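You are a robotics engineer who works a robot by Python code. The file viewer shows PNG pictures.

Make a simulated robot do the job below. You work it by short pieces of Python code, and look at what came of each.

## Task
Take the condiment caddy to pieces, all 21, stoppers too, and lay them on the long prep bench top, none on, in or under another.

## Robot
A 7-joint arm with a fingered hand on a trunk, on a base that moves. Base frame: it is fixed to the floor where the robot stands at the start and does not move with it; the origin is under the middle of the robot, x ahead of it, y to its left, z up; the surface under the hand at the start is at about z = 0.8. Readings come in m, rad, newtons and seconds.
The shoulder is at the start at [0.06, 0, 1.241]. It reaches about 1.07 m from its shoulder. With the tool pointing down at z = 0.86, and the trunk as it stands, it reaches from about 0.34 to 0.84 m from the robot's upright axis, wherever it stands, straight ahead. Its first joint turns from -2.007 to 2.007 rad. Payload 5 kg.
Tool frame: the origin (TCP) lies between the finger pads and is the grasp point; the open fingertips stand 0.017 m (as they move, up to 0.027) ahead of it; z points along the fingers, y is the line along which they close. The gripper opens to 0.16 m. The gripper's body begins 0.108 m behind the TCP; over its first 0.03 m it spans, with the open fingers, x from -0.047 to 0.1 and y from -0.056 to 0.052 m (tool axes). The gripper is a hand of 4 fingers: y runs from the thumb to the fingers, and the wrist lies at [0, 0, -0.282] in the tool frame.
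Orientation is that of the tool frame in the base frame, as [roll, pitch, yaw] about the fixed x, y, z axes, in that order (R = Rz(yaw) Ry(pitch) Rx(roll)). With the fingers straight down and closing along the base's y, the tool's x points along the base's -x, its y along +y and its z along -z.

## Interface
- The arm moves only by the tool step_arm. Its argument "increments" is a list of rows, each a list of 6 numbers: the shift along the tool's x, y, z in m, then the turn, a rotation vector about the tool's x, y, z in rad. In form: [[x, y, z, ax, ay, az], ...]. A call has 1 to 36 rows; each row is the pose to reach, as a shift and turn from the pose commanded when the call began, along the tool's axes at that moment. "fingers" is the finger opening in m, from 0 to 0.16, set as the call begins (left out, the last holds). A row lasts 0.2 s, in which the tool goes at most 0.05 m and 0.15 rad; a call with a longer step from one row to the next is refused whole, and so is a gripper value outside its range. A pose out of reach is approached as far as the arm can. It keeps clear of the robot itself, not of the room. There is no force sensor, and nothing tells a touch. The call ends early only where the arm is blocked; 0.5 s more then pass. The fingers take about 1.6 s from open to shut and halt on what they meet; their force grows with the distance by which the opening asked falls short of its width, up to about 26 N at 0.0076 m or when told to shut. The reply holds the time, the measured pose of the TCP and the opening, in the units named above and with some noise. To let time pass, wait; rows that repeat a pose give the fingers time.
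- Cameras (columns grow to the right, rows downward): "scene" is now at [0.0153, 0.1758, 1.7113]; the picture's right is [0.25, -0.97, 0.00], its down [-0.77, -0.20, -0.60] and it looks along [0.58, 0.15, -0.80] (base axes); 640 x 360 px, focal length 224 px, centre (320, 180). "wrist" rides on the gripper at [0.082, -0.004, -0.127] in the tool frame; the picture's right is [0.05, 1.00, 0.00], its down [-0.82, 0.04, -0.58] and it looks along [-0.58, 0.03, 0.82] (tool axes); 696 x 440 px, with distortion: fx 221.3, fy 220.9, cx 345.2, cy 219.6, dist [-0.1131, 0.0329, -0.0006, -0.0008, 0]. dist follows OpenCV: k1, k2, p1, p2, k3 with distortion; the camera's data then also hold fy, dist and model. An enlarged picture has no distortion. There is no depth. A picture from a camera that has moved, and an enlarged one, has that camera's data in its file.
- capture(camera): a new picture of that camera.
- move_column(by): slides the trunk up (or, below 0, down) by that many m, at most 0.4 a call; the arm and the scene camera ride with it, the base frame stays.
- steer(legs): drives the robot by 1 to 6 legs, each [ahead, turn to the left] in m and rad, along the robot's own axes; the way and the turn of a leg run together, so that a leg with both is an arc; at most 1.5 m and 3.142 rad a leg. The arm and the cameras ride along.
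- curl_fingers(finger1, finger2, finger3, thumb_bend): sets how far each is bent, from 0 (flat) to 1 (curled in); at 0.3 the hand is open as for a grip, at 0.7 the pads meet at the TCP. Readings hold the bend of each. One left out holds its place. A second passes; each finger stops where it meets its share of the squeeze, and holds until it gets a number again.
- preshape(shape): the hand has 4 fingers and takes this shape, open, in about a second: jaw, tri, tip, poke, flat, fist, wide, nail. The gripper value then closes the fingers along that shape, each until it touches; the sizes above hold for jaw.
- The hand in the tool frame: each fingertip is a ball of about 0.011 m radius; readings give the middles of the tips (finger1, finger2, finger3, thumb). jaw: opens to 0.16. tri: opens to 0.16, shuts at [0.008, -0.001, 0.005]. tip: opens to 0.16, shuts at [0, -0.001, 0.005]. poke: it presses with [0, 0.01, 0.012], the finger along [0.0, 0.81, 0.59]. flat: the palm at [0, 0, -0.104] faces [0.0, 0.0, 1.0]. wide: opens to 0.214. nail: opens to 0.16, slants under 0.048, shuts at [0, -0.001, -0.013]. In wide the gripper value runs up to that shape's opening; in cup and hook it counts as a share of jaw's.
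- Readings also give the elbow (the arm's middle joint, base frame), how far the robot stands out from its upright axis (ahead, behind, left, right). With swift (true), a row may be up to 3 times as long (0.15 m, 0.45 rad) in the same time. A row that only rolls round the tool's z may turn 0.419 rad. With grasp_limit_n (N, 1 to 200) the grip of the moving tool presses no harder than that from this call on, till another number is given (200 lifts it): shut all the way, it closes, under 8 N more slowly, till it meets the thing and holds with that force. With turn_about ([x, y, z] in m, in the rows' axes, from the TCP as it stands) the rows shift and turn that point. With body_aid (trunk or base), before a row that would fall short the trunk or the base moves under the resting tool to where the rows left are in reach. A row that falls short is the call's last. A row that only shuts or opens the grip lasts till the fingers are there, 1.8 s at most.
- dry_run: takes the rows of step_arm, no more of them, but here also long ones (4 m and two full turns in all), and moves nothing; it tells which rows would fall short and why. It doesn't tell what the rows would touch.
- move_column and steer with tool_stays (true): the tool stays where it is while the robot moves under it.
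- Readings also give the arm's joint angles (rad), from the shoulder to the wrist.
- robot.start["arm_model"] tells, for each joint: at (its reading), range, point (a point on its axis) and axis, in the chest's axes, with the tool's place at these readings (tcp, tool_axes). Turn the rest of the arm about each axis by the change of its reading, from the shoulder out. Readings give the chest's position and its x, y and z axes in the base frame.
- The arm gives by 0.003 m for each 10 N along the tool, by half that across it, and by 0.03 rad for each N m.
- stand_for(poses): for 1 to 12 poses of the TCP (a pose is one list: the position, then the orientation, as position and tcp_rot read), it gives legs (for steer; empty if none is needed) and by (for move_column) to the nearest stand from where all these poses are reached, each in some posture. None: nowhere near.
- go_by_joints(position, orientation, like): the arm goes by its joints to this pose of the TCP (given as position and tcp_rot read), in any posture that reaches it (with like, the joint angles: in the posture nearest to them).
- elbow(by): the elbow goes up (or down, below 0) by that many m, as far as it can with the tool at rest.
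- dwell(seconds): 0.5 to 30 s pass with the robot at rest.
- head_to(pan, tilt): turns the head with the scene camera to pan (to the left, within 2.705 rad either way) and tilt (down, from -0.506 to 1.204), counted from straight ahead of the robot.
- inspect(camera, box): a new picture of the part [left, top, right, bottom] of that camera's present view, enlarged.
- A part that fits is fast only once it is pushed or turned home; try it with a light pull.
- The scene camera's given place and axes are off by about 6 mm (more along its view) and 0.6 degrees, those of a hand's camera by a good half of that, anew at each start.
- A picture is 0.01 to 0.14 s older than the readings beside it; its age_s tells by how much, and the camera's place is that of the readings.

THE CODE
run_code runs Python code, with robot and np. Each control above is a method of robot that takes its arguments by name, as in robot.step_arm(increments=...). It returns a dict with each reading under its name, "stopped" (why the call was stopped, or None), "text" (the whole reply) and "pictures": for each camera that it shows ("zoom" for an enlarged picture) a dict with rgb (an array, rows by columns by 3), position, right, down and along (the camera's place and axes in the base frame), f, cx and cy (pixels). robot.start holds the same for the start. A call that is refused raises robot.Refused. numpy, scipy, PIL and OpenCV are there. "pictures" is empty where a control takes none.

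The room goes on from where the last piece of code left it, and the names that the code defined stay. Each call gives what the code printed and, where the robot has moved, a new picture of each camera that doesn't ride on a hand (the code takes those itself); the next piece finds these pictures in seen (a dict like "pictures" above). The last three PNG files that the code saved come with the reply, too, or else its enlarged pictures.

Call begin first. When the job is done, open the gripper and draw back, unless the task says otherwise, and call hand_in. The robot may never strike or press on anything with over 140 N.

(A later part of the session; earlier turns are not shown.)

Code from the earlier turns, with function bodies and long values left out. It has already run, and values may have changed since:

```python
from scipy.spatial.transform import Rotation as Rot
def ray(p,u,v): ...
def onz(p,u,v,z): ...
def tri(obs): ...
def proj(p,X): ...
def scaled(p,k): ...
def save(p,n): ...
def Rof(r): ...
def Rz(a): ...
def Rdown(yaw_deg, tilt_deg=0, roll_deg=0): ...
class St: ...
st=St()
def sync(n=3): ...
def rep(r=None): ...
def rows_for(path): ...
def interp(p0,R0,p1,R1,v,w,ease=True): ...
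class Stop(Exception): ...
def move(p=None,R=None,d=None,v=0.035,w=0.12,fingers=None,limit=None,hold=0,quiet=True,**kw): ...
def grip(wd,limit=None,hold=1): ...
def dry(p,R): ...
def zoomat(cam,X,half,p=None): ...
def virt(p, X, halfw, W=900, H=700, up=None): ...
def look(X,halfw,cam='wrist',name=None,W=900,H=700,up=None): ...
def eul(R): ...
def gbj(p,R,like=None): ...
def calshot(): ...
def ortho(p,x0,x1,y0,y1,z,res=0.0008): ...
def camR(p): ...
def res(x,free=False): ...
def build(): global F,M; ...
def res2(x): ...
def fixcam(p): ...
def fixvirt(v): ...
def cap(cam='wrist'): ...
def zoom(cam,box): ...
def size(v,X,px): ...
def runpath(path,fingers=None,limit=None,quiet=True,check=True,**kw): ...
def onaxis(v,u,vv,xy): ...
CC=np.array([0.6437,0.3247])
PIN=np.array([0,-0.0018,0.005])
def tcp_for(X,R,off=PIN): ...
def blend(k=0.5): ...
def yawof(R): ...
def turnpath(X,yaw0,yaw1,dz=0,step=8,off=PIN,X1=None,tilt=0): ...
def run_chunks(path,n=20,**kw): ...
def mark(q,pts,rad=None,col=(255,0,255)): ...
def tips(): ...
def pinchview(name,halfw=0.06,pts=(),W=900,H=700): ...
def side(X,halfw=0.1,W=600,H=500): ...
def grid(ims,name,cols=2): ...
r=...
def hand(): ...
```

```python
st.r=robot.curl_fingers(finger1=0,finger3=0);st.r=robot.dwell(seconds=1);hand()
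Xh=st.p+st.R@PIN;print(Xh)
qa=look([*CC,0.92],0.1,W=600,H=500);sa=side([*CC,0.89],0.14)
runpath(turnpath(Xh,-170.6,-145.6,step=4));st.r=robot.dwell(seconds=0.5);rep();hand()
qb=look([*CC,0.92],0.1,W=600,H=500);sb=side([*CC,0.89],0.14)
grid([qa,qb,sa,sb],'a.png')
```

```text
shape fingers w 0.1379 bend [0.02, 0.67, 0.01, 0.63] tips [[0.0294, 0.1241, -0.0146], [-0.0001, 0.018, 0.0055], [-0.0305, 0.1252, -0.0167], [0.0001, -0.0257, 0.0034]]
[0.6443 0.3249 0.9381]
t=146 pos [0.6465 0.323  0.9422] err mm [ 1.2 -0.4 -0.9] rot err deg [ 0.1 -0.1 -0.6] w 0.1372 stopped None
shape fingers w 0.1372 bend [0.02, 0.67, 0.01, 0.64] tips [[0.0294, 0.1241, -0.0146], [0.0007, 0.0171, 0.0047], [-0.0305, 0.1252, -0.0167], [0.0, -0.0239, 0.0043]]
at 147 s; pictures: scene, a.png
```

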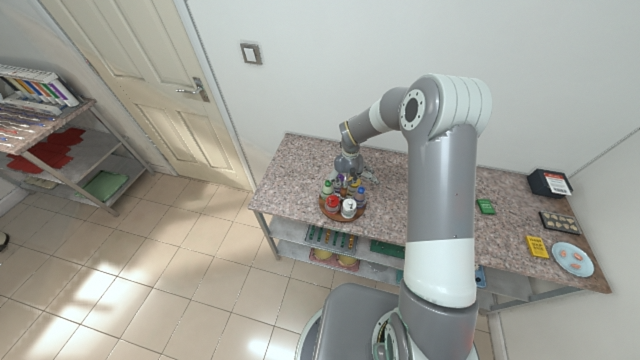

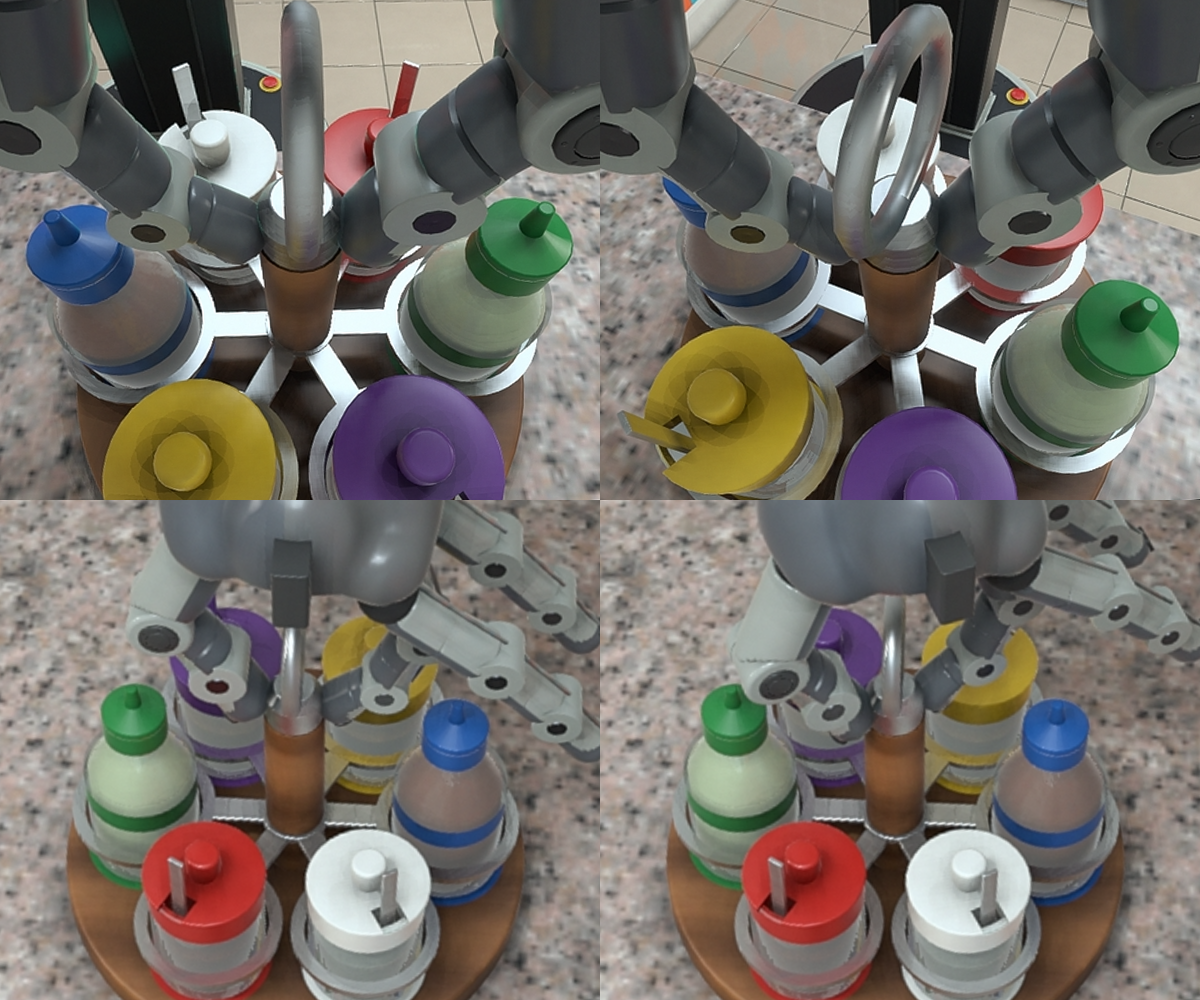

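```python
grip(0.04,hold=3);hand()
runpath(turnpath([*CC,0.9385],-145.6,-160,dz=0.0385,step=3));blend(0.5)
grip(0.018,hold=3);hand()
Xr=[*CC,0.977]
runpath(turnpath(Xr,-160,-128,step=5));st.r=robot.dwell(seconds=0.5);rep()
qs=[look([*CC,0.96],0.08,W=600,H=500)]
y0=-128
for y1 in (-122,-118,-114,-110):
    runpath(turnpath(Xr,y0,y1,step=2));st.r=robot.dwell(seconds=0.5);print(y1,end=' ');rep();print(st.r['fingertips'][1],st.r['fingertips'][3]);y0=y1
    a=np.degrees(Rot.from_matrix(Rof(st.r)@st.R.T).as_rotvec())
    if a[2]<-1.6:break
qs.append(look([*CC,0.96],0.08,W=600,H=500))
grid(qs+[sa,side([*CC,0.89],0.14)],'a.png')
```

```text
shape tip w 0.0399 bend [0.02, 0.6, 0.02, 0.6] tips [[0.0308, 0.1237, -0.0136], [0.0003, 0.0304, 0.0064], [-0.0296, 0.1247, -0.0145], [0.0006, -0.0327, 0.0038]]
shape tip w 0.0189 bend [0.01, 0.66, 0.01, 0.65] tips [[0.0299, 0.1249, -0.0155], [0.0002, 0.019, 0.007], [-0.0296, 0.1247, -0.0145], [-0.0005, -0.0208, 0.0035]]
t=154 pos [0.6435 0.3239 0.9812] err mm [-1.6  0.3 -0.8] rot err deg [ 0.2 -0.  -0.3] w 0.0188 stopped None
-122 t=155 pos [0.6445 0.324  0.9825] err mm [-0.7  0.3  0.5] rot err deg [ 0.2 -0.2 -0.2] w 0.0188 stopped None
[0.0004, 0.02, 0.0059] [-0.0005, -0.0208, 0.0035]
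-118 t=156 pos [0.6459 0.3241 0.9838] err mm [0.6 0.2 1.8] rot err deg [ 0.1 -0.2 -0.2] w 0.0189 stopped None
[0.0004, 0.02, 0.0059] [0.0005, -0.0216, 0.0043]
-114 t=158 pos [0.645  0.3253 0.9811] err mm [-0.3  1.3 -0.9] rot err deg [ 0.1 -0.1 -0.4] w 0.0187 stopped None
[0.0004, 0.02, 0.0059] [0.0005, -0.0216, 0.0043]
-110 t=159 pos [0.6448 0.3254 0.9812] err mm [-0.6  1.3 -0.8] rot err deg [-0.1  0.1 -0.4] w 0.0173 stopped None
[-0.0002, 0.0195, 0.0073] [0.0005, -0.0216, 0.0043]
at 159 s; pictures: scene, a.png
```

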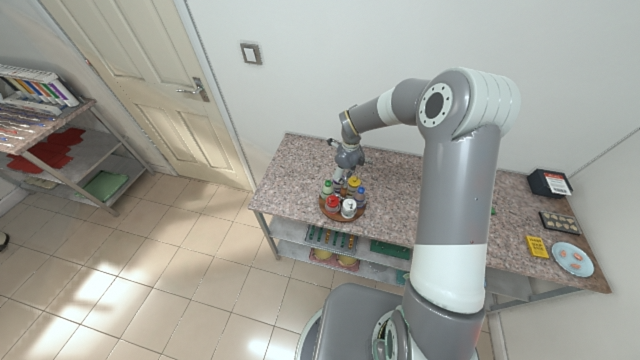

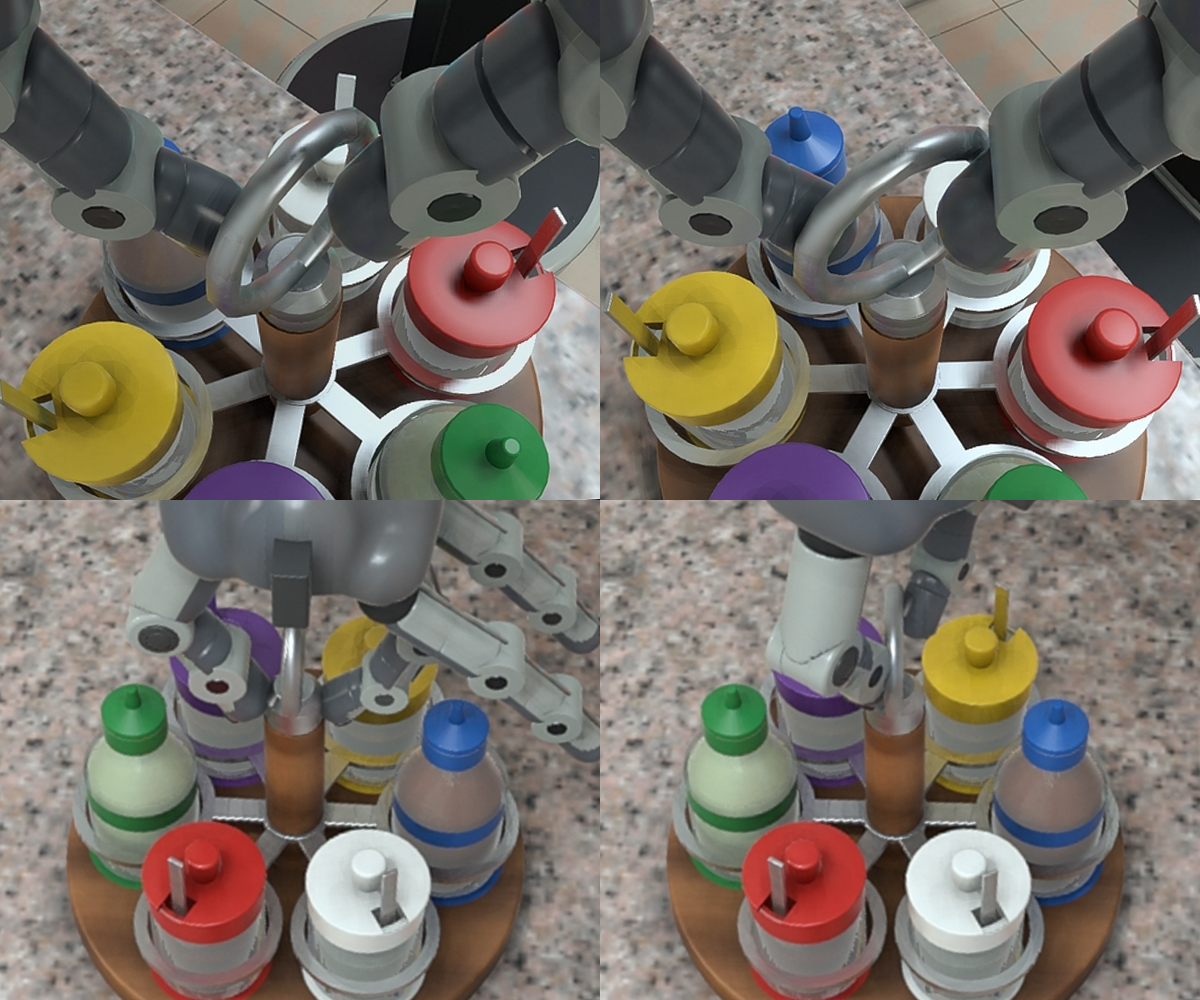

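```python
qs=[];ss=[]
for y1 in (-106,-102,-98,-94,-90,-86):
    runpath(turnpath(Xr,y0,y1,step=2));st.r=robot.dwell(seconds=0.5);print(y1,end=' ');rep();print(st.r['fingertips'][1],st.r['fingertips'][3]);y0=y1
    a=np.degrees(Rot.from_matrix(Rof(st.r)@st.R.T).as_rotvec())
    if y1 in(-98,-86) or a[2]<-1.6: qs.append(look([*CC,0.96],0.08,W=600,H=500));ss.append(side([*CC,0.89],0.14))
    if a[2]<-1.6:break
grid(qs+ss,'a.png')
```

```text
-106 t=161 pos [0.6451 0.3255 0.981 ] err mm [-0.3  1.3 -1. ] rot err deg [-0.3 -0.1 -0.4] w 0.0188 stopped None
[-0.0001, 0.0194, 0.0064] [0.0005, -0.0216, 0.0043]
-102 t=162 pos [0.6453 0.3256 0.9831] err mm [-0.2  1.3  1.1] rot err deg [ 0.2 -0.  -0.4] w 0.0182 stopped None
[-0.0001, 0.0194, 0.0064] [0.0, -0.0209, 0.0038]
-98 t=163 pos [0.6453 0.3255 0.983 ] err mm [-0.2  1.1  1. ] rot err deg [-0.  -0.1 -0.1] w 0.0175 stopped None
[-0.0001, 0.0197, 0.0063] [-0.001, -0.0211, 0.0044]
-94 t=164 pos [0.6455 0.3254 0.9828] err mm [0.  0.8 0.8] rot err deg [-0.  -0.4 -0.5] w 0.0189 stopped None
[-0.0001, 0.0197, 0.0063] [0.0001, -0.0224, 0.004]
-90 t=166 pos [0.6457 0.3256 0.9829] err mm [0.2 0.9 0.9] rot err deg [-0.1 -0.  -0.3] w 0.0168 stopped None
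[-0.0001, 0.0197, 0.0063] [0.0001, -0.0224, 0.004]
-86 t=167 pos [0.6453 0.326  0.9817] err mm [-0.2  1.2 -0.3] rot err deg [-0.1  0.  -0.1] w 0.0194 stopped None
[-0.0001, 0.0197, 0.0062] [0.0006, -0.0218, 0.0041]
at 167 s; pictures: scene, a.png
```

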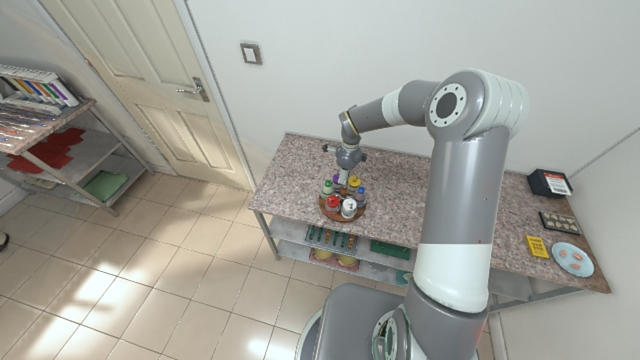

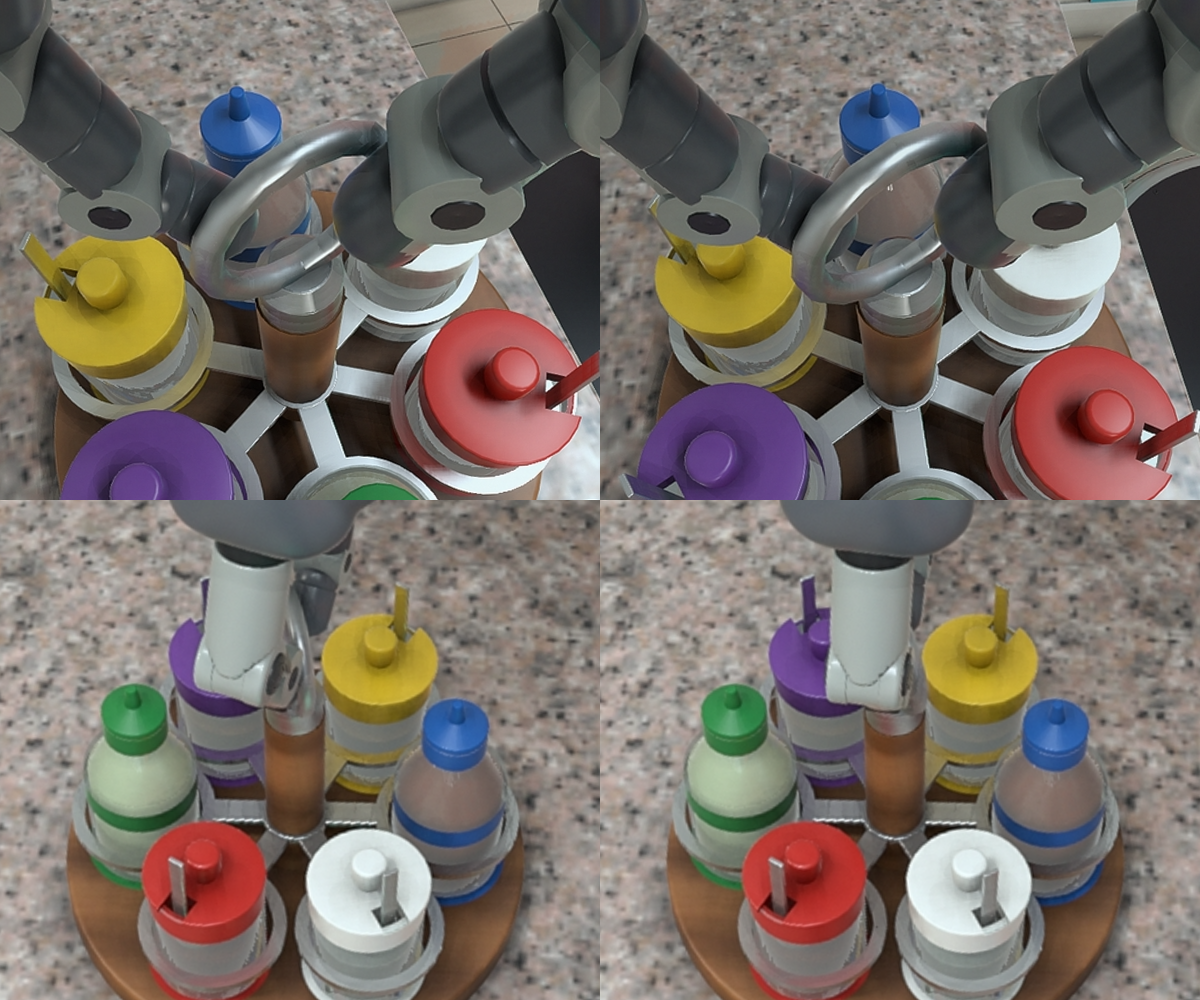

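```python
for y1 in range(-76,-15,10):
    runpath(turnpath(Xr,y0,y1,step=4));st.r=robot.dwell(seconds=0.5);print(y1,end=' ');rep();y0=y1
    a=np.degrees(Rot.from_matrix(Rof(st.r)@st.R.T).as_rotvec())
    if a[2]<-1.3:break
qa=look([*CC,0.95],0.05,W=600,H=500)
grid([qa,side([*CC,0.89],0.14)],'a.png');print(st.r['joint angles'])
```

```text
-76 t=169 pos [0.6454 0.3258 0.982 ] err mm [-0.   0.7  0. ] rot err deg [-0.3 -0.1 -0.2] w 0.0167 stopped None
-66 t=170 pos [0.6454 0.326  0.982 ] err mm [0.1 0.6 0. ] rot err deg [-0.1  0.1 -0.2] w 0.0183 stopped None
-56 t=172 pos [0.6454 0.3263 0.9816] err mm [ 0.2  0.6 -0.4] rot err deg [-0.   0.2 -0.4] w 0.0207 stopped None
-46 t=173 pos [0.6453 0.3265 0.9822] err mm [0.3 0.5 0.2] rot err deg [-0.1 -0.  -0.3] w 0.0187 stopped None
-36 t=175 pos [0.6453 0.3261 0.9822] err mm [ 0.5 -0.1  0.2] rot err deg [-0.3 -0.1 -0.4] w 0.0179 stopped None
-26 t=176 pos [0.644  0.3267 0.9809] err mm [-0.5  0.4 -1.1] rot err deg [-0.1  0.2  0. ] w 0.0177 stopped None
-16 t=178 pos [0.6443 0.3274 0.9818] err mm [ 0.1  1.  -0.2] rot err deg [-0.1 -0.  -0.2] w 0.0196 stopped None
[0.129, 0.798, 0.693, 1.703, -0.911, 1.028, -0.553]
at 178 s; pictures: scene, a.png
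```

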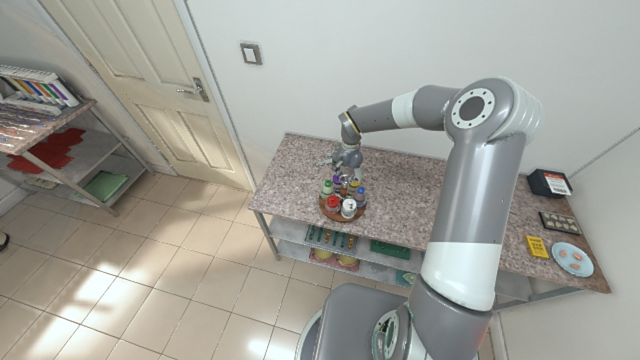

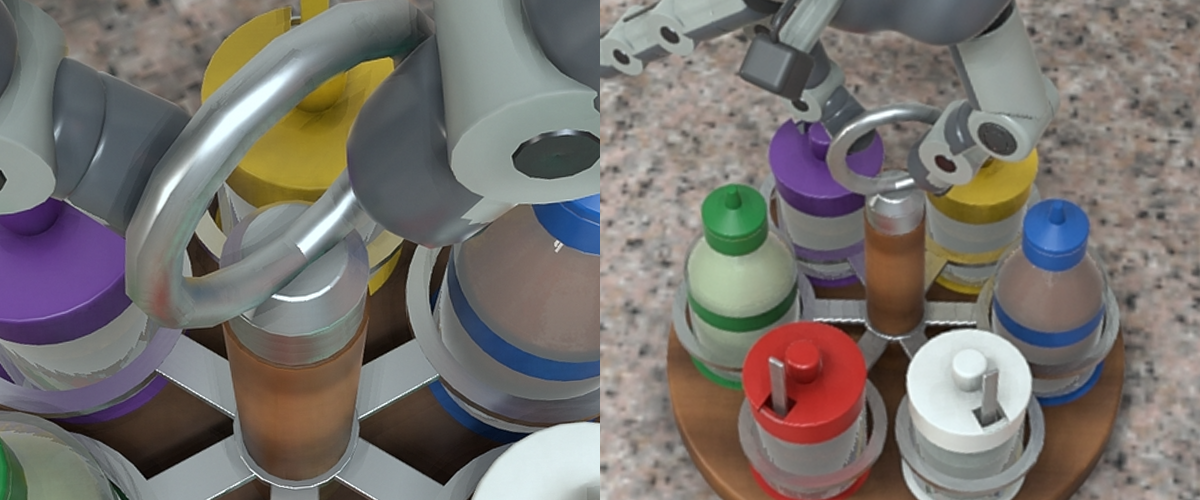

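```python
runpath(turnpath(Xr,y0,-71,step=7));grip(0.042,hold=3);blend(0.4)
R=Rdown(-71);move(tcp_for([*CC,0.941],R),R,v=0.012);blend(0.2)
grip(0.0,limit=200,hold=3);hand()
st.r=robot.curl_fingers(finger1=0,finger3=0);st.r=robot.dwell(seconds=1);hand();rep()
qa=look([*CC,0.93],0.06,W=600,H=500)
move(d=[0,0,0.004],v=0.002,hold=2,quiet=False)
qb=look([*CC,0.93],0.06,W=600,H=500)
grid([qa,qb],'a.png')
```

```text
shape tip w 0.0216 bend [0.19, 0.67, 0.2, 0.64] tips [[0.0293, 0.1034, 0.0001], [0.0003, 0.0183, 0.0048], [-0.0302, 0.1034, 0.0001], [0.0002, -0.0245, 0.0041]]
shape fingers w 0.1392 bend [0.01, 0.67, 0.04, 0.64] tips [[0.03, 0.1261, -0.017], [0.0003, 0.0183, 0.0048], [-0.0304, 0.1232, -0.0135], [0.0002, -0.0245, 0.0041]]
t=188 pos [0.6453 0.3251 0.9452] err mm [-0.1 -0.4 -0.8] rot err deg [ 0.  -0.2 -0.2] w 0.1392 stopped None
t=188 pos [0.6459 0.3259 0.9472] err mm [ 0.5  0.4 -2.8] rot err deg [-0.  -0.1 -0.2] w 0.1392 stopped None
at 188 s; pictures: scene, a.png
```

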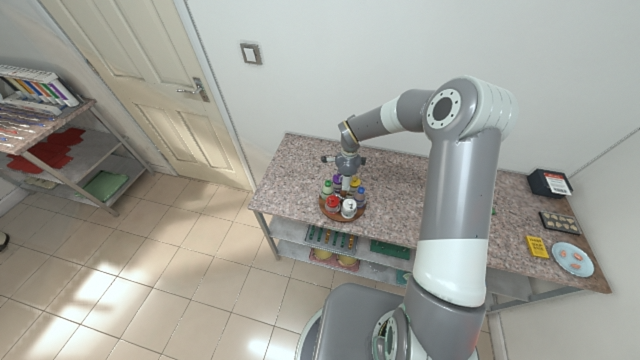

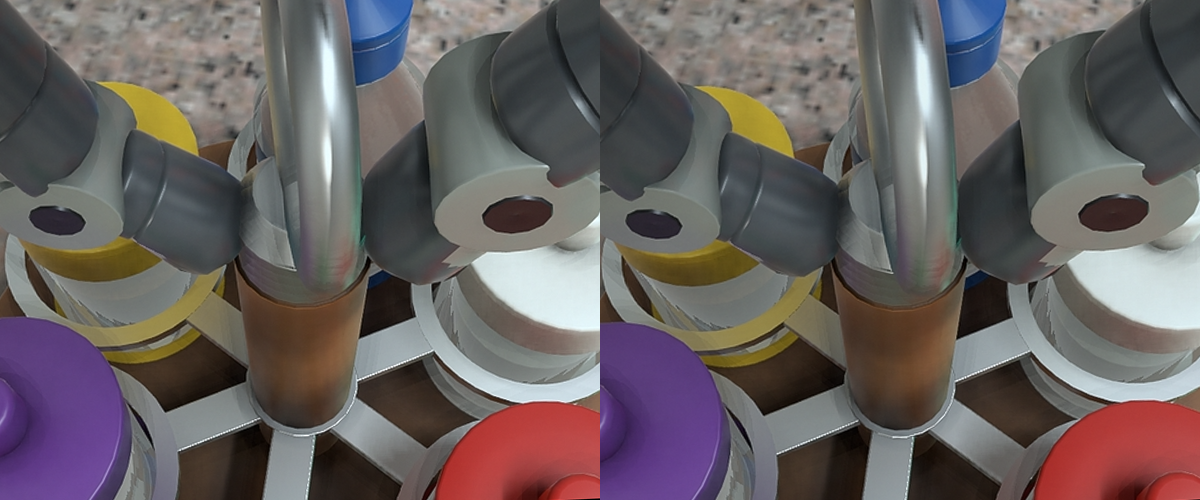

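```python
move(d=[0,0,-0.003],v=0.002)
Xh=st.p+st.R@PIN
runpath(turnpath(Xh,-71,-31,dz=0.0003,step=5));st.r=robot.dwell(seconds=0.5);rep()
qa=look([*CC,0.93],0.06,W=600,H=500)
grid([qa,side([*CC,0.89],0.14)],'a.png');print(st.r['joint angles'])
```

```text
t=193 pos [0.6432 0.3262 0.9467] err mm [-1.4 -0.3 -0.6] rot err deg [ 0.2  0.1 -0.1] w 0.1385 stopped None
[0.087, 0.836, 0.625, 1.71, -0.888, 0.939, -0.265]
at 193 s; pictures: scene, a.png
```

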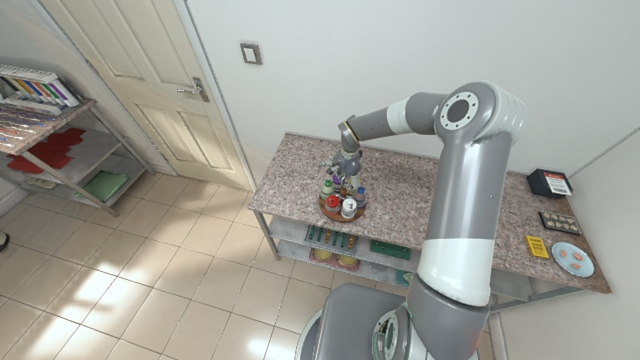

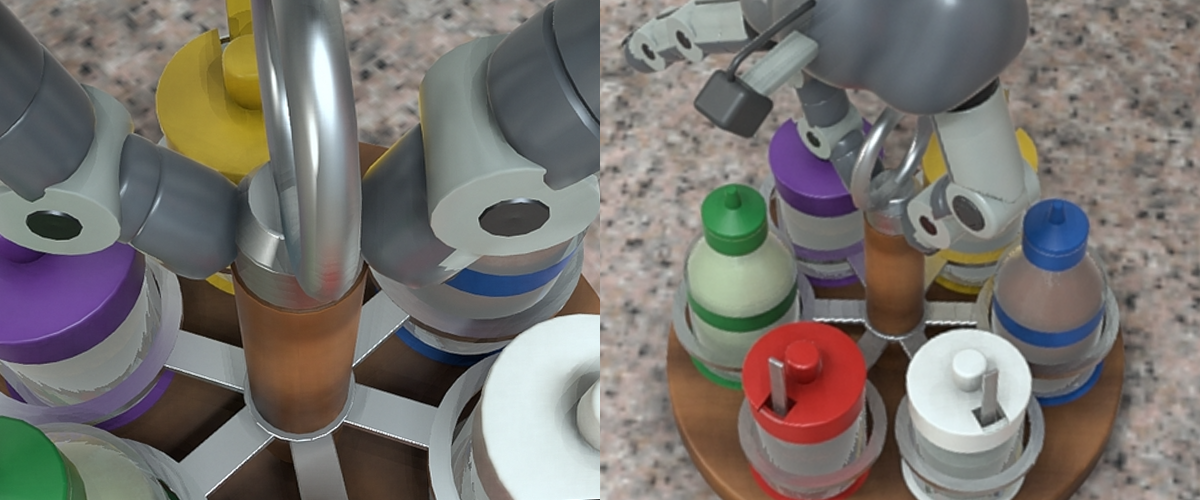

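```python
Xh=st.p+st.R@PIN
run_chunks(turnpath(Xh,-31,100,dz=0.001,step=6));st.r=robot.dwell(seconds=0.5);rep();print(st.r['joint angles'])
qa=look([*CC,0.93],0.06,W=600,H=500)
move(d=[0,0,0.004],v=0.002,hold=2,quiet=False)
qb=look([*CC,0.93],0.06,W=600,H=500)
grid([qa,qb,side([*CC,0.89],0.14)],'a.png');hand()
```

```text
t=198 pos [0.6426 0.3247 0.9464] err mm [ 0.7  0.1 -1.9] rot err deg [ 0.3 -0.1  0.1] w 0.1384 stopped None
[0.269, 0.962, 0.899, 1.724, -1.216, 1.091, -2.419]
t=199 pos [0.6426 0.3235 0.947 ] err mm [ 0.7 -1.1 -5.3] rot err deg [ 0.2 -0.1  0.1] w 0.1385 stopped None
shape fingers w 0.1385 bend [0.01, 0.66, 0.04, 0.64] tips [[0.03, 0.1261, -0.017], [-0.0002, 0.0173, 0.0056], [-0.0304, 0.1232, -0.0135], [-0.0004, -0.0232, 0.004]]
at 199 s; pictures: scene, a.png
```

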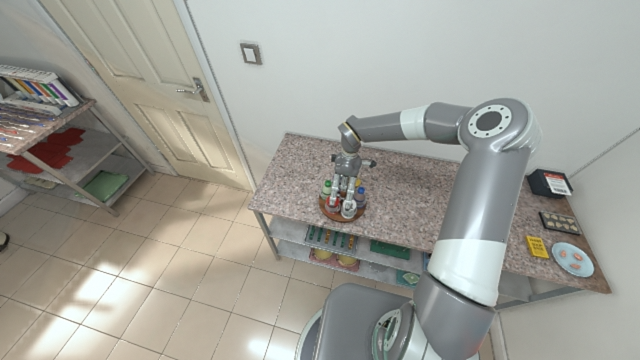

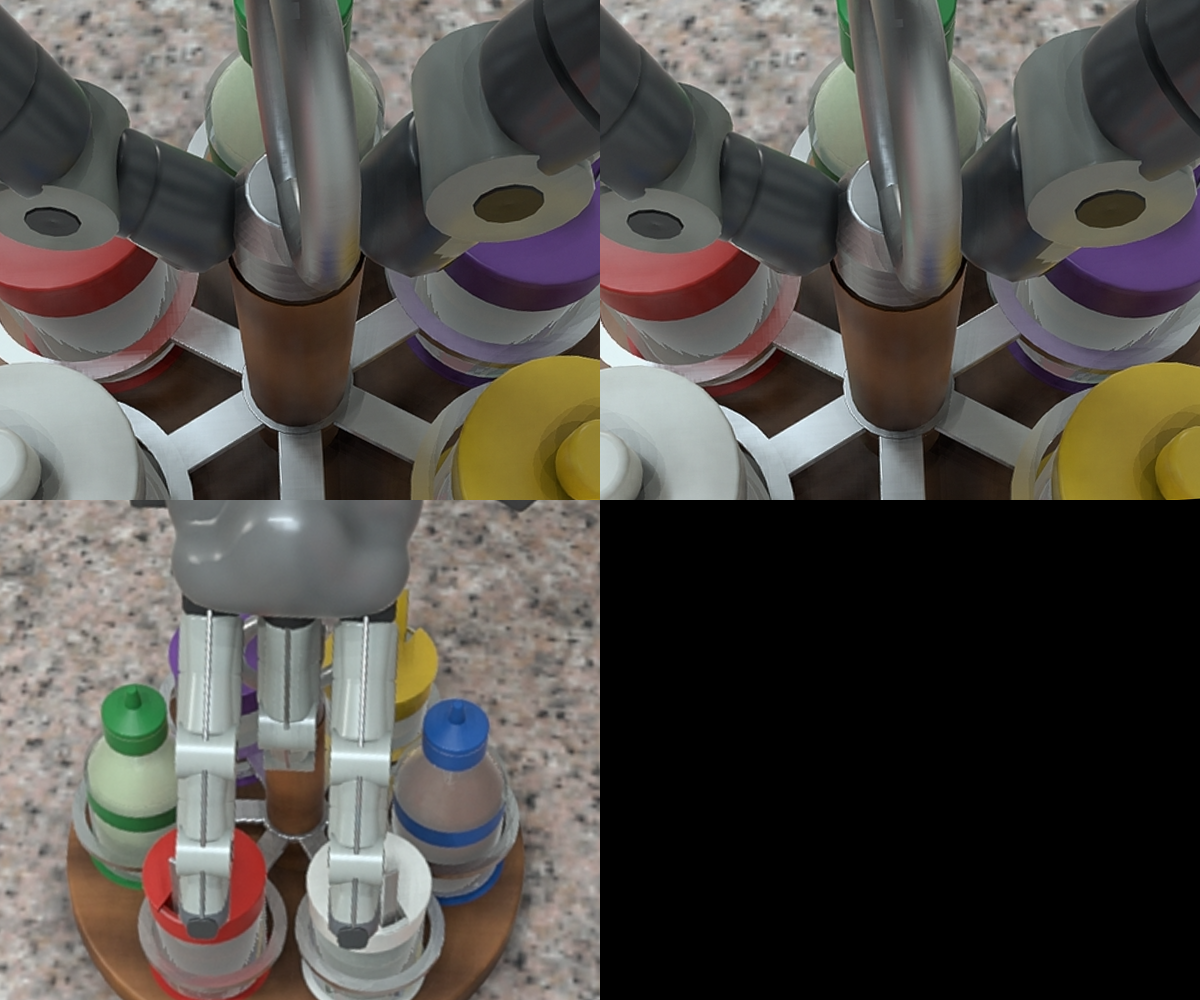

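```python
move(d=[0,0,-0.005],v=0.003);grip(0.044,hold=3);blend(0.5)
move(d=[0,0,0.09],v=0.025)
Xu=[*CC,1.035]
run_chunks(turnpath(Xu,100,-67,step=8));blend(0.4)
qa=look([*CC,0.94],0.04,W=600,H=500)
run_chunks(turnpath(Xu,-67,-215,step=8));blend(0.4);print(st.r['joint angles'])
qb=look([*CC,0.94],0.04,W=600,H=500)
grid([qa,qb],'a.png')
```

```text
[-0.347, 0.567, 0.031, 1.703, -0.291, 1.016, 2.471]
at 215 s; pictures: scene, a.png
```

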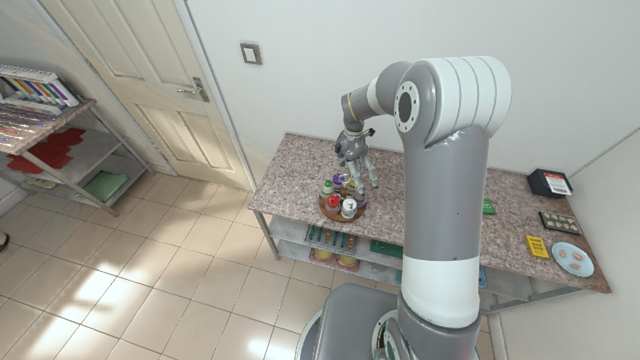

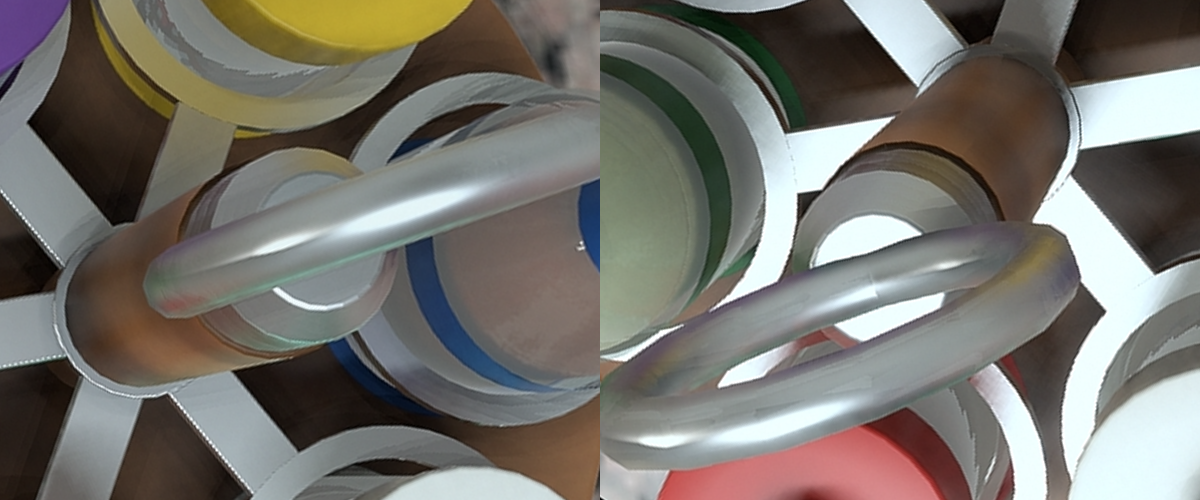

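```python
run_chunks(turnpath(Xu,-215,-225,step=5))
R=Rdown(-225);move(tcp_for([*CC,0.9405],R),R,v=0.02);blend(0.3)
grip(0.0,limit=200,hold=3);hand()
st.r=robot.curl_fingers(finger1=0,finger3=0);st.r=robot.dwell(seconds=1);hand();rep()
def pulltest(d=0.005):
    st.r=robot.dwell(seconds=0.5);z0=st.r['position'][2];c0=cap()['position'][2]
    move(d=[0,0,d],v=0.0025,hold=2);z1=st.r['position'][2];c1=cap()['position'][2]
    print('pull: rose %.1f / %.1f mm'%((z1-z0)*1000,(c1-c0)*1000),end=' ');rep()
    return ((z1-z0)+(c1-c0))/2>0.7*d
y0=-225;qs=[]
for y1 in (-135,-45,45,100):
    Xh=np.array([*CC,(st.p+st.R@PIN)[2]])
    run_chunks(turnpath(Xh,y0,y1,dz=0.0004,step=6));y0=y1
    free=pulltest();qs.append(look([*CC,0.93],0.06,W=600,H=500))
    if free:break
    move(d=[0,0,-0.005],v=0.003)
print(y0,free);grid(qs,'a.png')
```

```text
shape tip w 0.0211 bend [0.26, 0.67, 0.26, 0.64] tips [[0.0296, 0.0961, 0.0037], [0.0001, 0.0183, 0.0046], [-0.0302, 0.0955, 0.0043], [-0.0001, -0.0232, 0.0027]]
shape fingers w 0.136 bend [0.02, 0.67, 0.0, 0.64] tips [[0.03, 0.1241, -0.0145], [0.0001, 0.0183, 0.0046], [-0.0302, 0.126, -0.0176], [-0.0001, -0.0232, 0.0027]]
t=222 pos [0.6413 0.325  0.9445] err mm [-0.8  0.9 -0.9] rot err deg [-0.3  0.1 -0.1] w 0.136 stopped None
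pull: rose -0.3 / -0.5 mm t=227 pos [0.6449 0.3239 0.9452] err mm [-0.1  0.5 -5.6] rot err deg [-0.5  0.3  0. ] w 0.1368 stopped None
pull: rose 1.4 / 1.2 mm t=232 pos [0.6463 0.3257 0.946 ] err mm [ 1.3 -0.3 -5.2] rot err deg [-0.1 -0.  -0. ] w 0.1364 stopped None
pull: rose 0.2 / 2.0 mm t=238 pos [0.6428 0.327  0.9458] err mm [ 0.4  1.  -5.8] rot err deg [0.1 0.3 0.1] w 0.1365 stopped None
pull: rose 0.6 / 1.2 mm t=242 pos [0.6415 0.3266 0.9461] err mm [-0.4  2.2 -5.9] rot err deg [-0.1  0.1  0.2] w 0.1366 stopped None
100 False
at 243 s; pictures: scene, a.png
```

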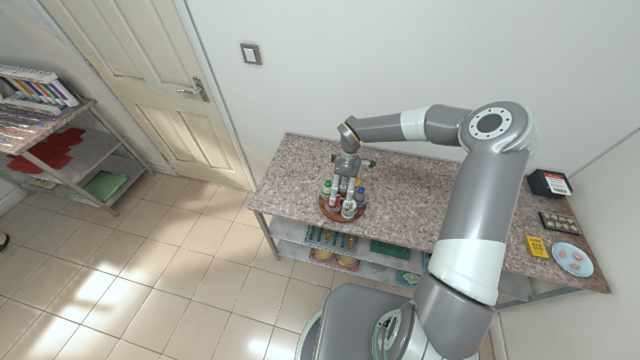

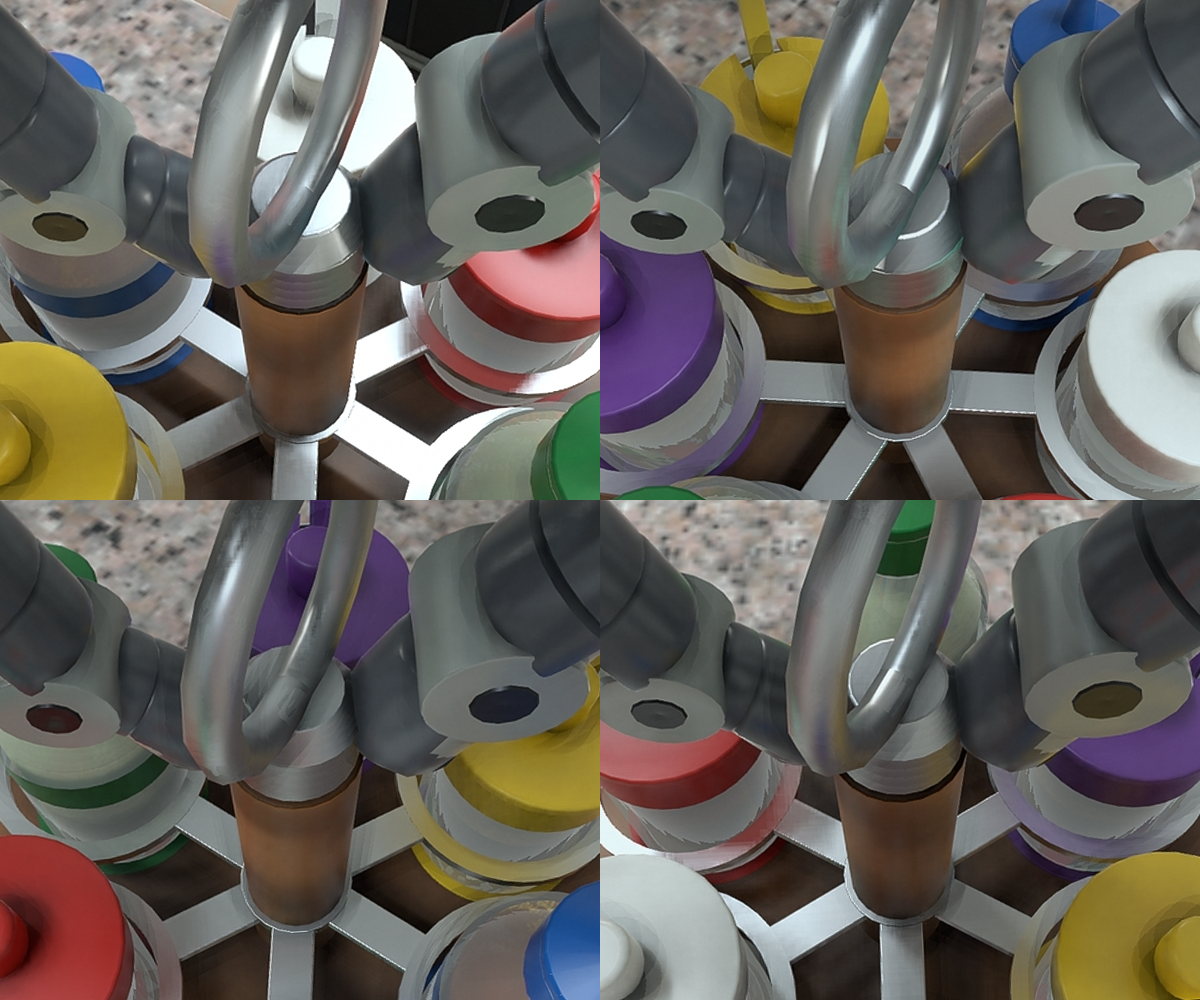

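```python
grip(0.044,hold=3);blend(0.5)
move(d=[0,0,0.1],v=0.025)
move([0.62,0.16,1.08],Rdown(75,10))
move([0.61,0.15,0.96],Rdown(75,40),hold=2);blend(0.5)
st.r=robot.preshape(shape='wide')
V8=look([*CC,0.95],0.06,name='a.png')
V9=look([*CC,0.932],0.025,name='b.png')
```

```text
at 253 s; pictures: scene, a.png, b.png
```

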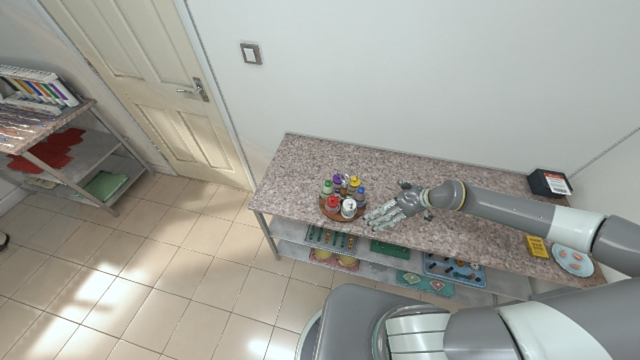

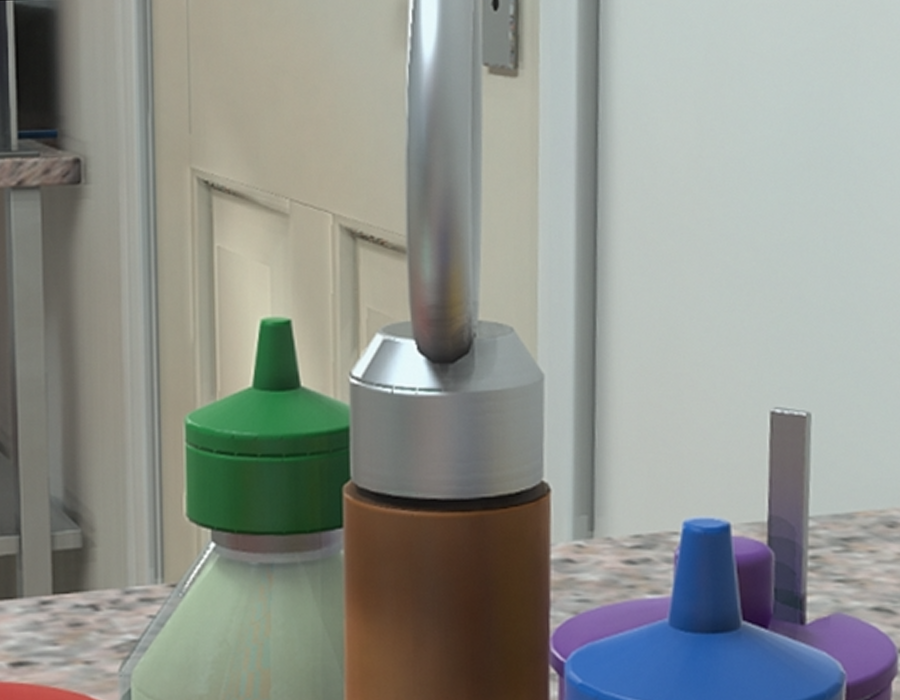

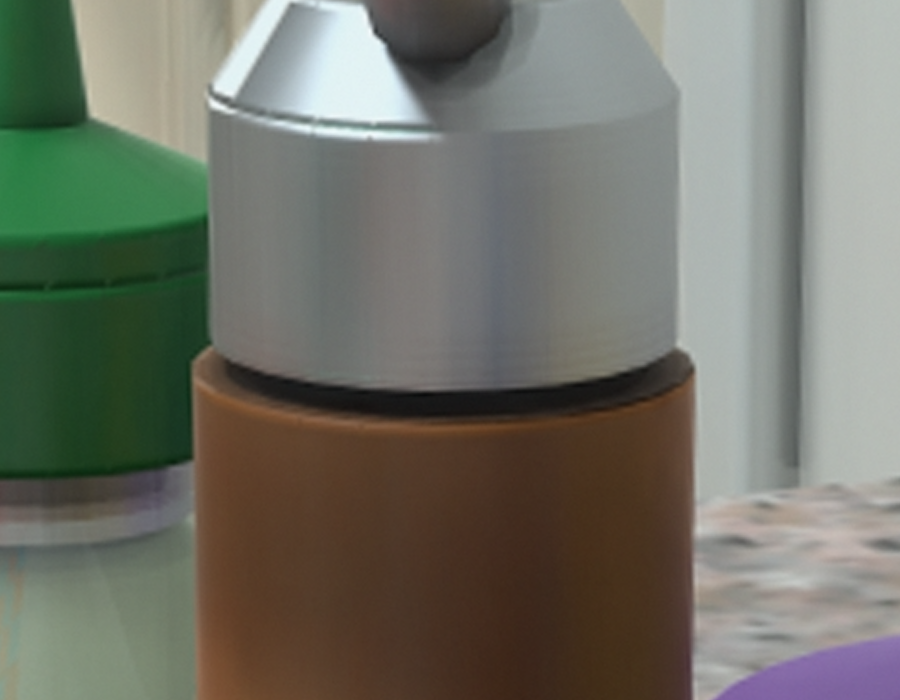

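```python
move([0.62,0.14,1.08],Rdown(60,0))
st.r=robot.preshape(shape='tip');grip(0.044,hold=2)
move(tcp_for(Xu,Rdown(40)),Rdown(40))
def cycle(ycur,ya,yb,zh,checks):
    run_chunks(turnpath(Xu,ycur,ya,step=8));blend(0.4)
    R=Rdown(ya);move(tcp_for([*CC,zh],R),R,v=0.02);blend(0.3)
    grip(0.0,limit=200,hold=3)
    st.r=robot.curl_fingers(finger1=0,finger3=0);st.r=robot.dwell(seconds=1);hand()
    y0=ya
    for y1 in checks:
        Xh=np.array([*CC,(st.p+st.R@PIN)[2]])
        run_chunks(turnpath(Xh,y0,y1,dz=0.0012*(y1-y0)/360,step=7));y0=y1
        free=pulltest();qs.append(look([*CC,0.93],0.06,W=600,H=500))
        if free:return True,y0
        move(d=[0,0,-0.005],v=0.003)
    grip(0.044,hold=3);blend(0.5)
    move(tcp_for(Xu,st.R),v=0.025)
    return False,y0
qs=[]
free,y0=cycle(40,-100,120,0.9415,[10,120]);print(free,y0)
if not free:
    free,y0=cycle(y0,-238,120,0.942,[-60,120]);print(free,y0)
grid(qs,'a.png')
```

```text
shape fingers w 0.133 bend [0.04, 0.66, 0.0, 0.64] tips [[0.0303, 0.1209, -0.0106], [-0.0002, 0.018, 0.006], [-0.0302, 0.1253, -0.0148], [-0.0007, -0.0228, 0.0044]]
pull: rose 1.4 / 1.1 mm t=277 pos [0.6452 0.3269 0.9472] err mm [ 1.8  0.4 -5.1] rot err deg [ 0.3 -0.   0.2] w 0.1324 stopped None
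pull: rose 0.4 / 2.3 mm t=282 pos [0.6419 0.3275 0.9475] err mm [-0.2  3.7 -5.2] rot err deg [-0.   0.2  0.3] w 0.1324 stopped None
False 120
shape fingers w 0.134 bend [0.03, 0.67, 0.01, 0.64] tips [[0.0305, 0.121, -0.0121], [0.0, 0.0178, 0.0067], [-0.0292, 0.1239, -0.0143], [-0.0004, -0.0228, 0.0029]]
pull: rose 1.1 / 1.1 mm t=312 pos [0.6446 0.3255 0.9469] err mm [-0.7 -0.1 -5.5] rot err deg [-0.1 -0.  -0.1] w 0.134 stopped None
pull: rose 1.8 / -0.3 mm t=320 pos [0.6427 0.3238 0.9483] err mm [ 0.6  0.  -4.7] rot err deg [-0.4  0.3 -0. ] w 0.1335 stopped None
False 120
at 324 s; pictures: scene, a.png
```

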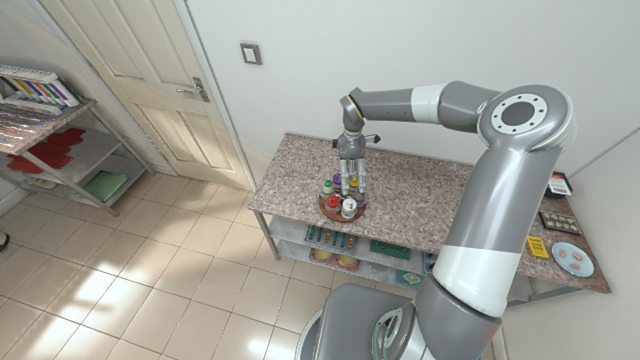

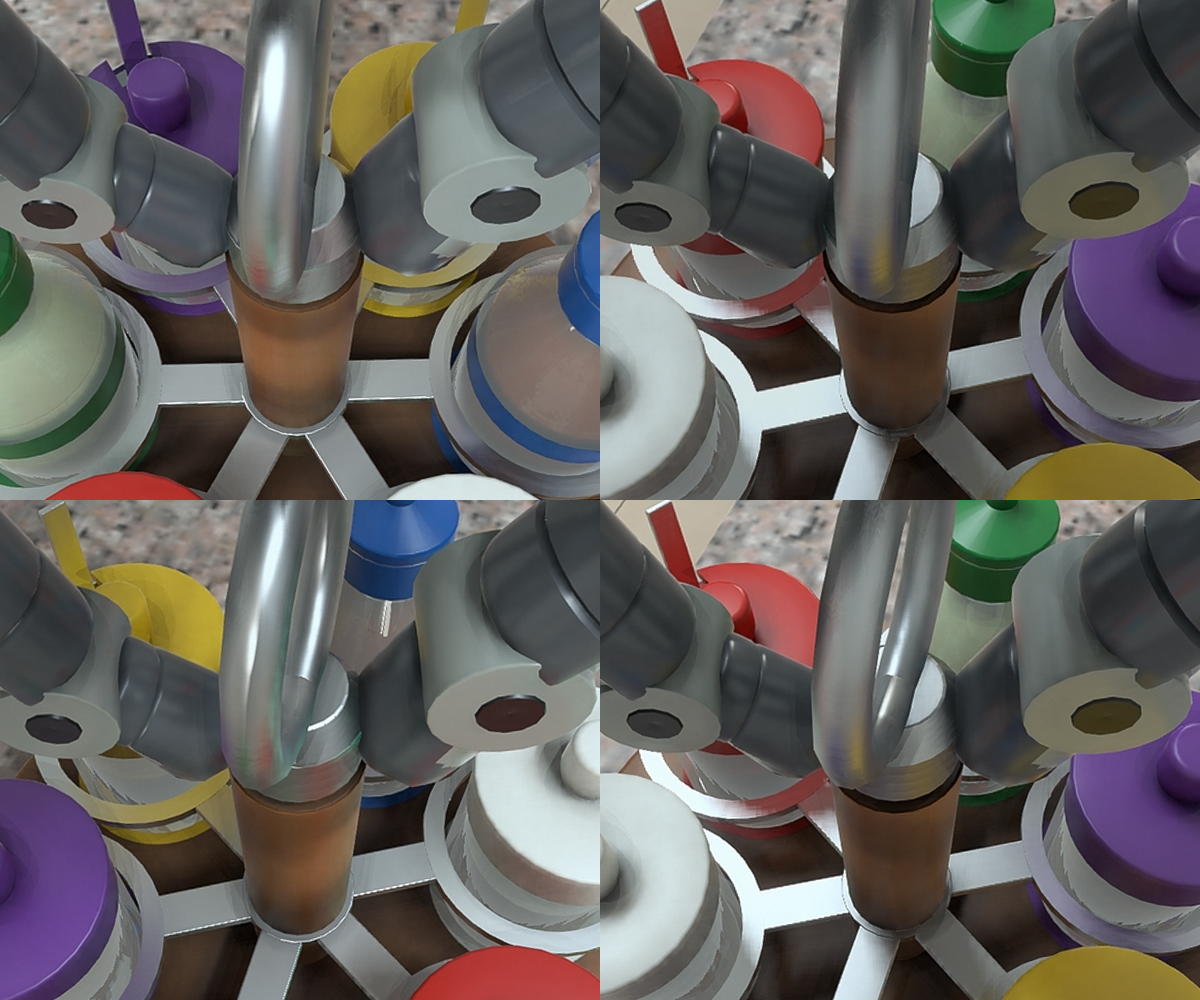

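```python
def gapview(name):
    move([0.62,0.16,1.08],Rdown(75,10))
    move([0.61,0.15,0.96],Rdown(75,40),hold=2);blend(0.5)
    grip(0.12,hold=1)
    v=look([*CC,0.932],0.025,name=name)
    grip(0.044,hold=1)
    move([0.62,0.14,1.08],Rdown(60,0))
    move(tcp_for(Xu,Rdown(40)),Rdown(40))
    return v
V10=gapview('b.png')
```

```text
at 336 s; pictures: scene, b.png
```

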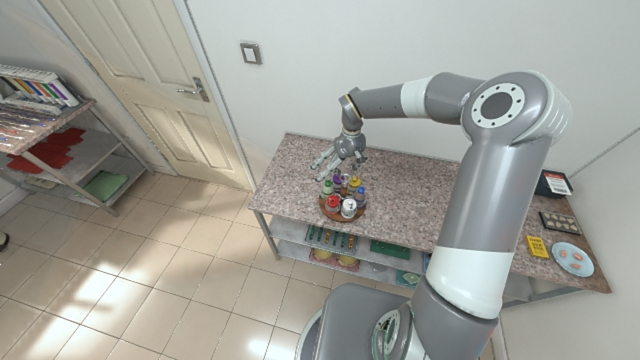

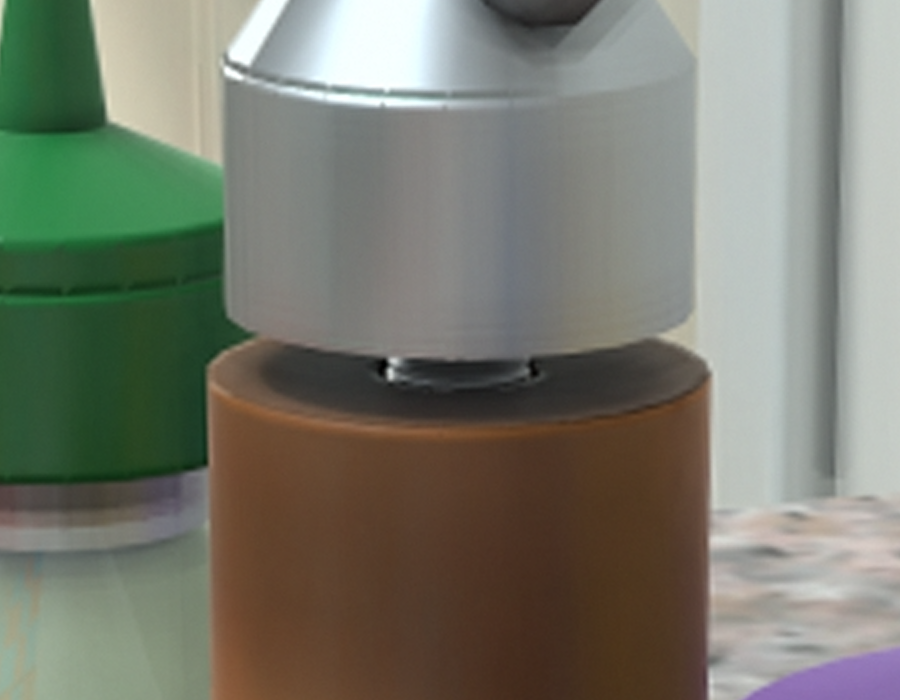

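```python
qs=[];y0=40;zh=0.9432
for k in range(3):
    free,y0=cycle(y0,-238,122,zh,[-60,122]);print(free,y0);zh+=0.00125
    if free:break
grid(qs[-4:],'a.png')
```

```text
shape fingers w 0.1384 bend [0.0, 0.66, 0.0, 0.64] tips [[0.0299, 0.1271, -0.0171], [0.0, 0.0181, 0.0056], [-0.0301, 0.1262, -0.0166], [0.0002, -0.0214, 0.003]]
pull: rose -0.2 / -0.2 mm t=359 pos [0.6456 0.3257 0.9487] err mm [ 0.3  0.1 -5.2] rot err deg [0.1 0.1 0.1] w 0.1395 stopped None
pull: rose 5.7 / 4.3 mm t=368 pos [0.6426 0.3244 0.9541] err mm [ 0.4  0.7 -0.4] rot err deg [-0.   0.1  0.2] w 0.1387 stopped None
True 122
at 368 s; pictures: scene, a.png
```

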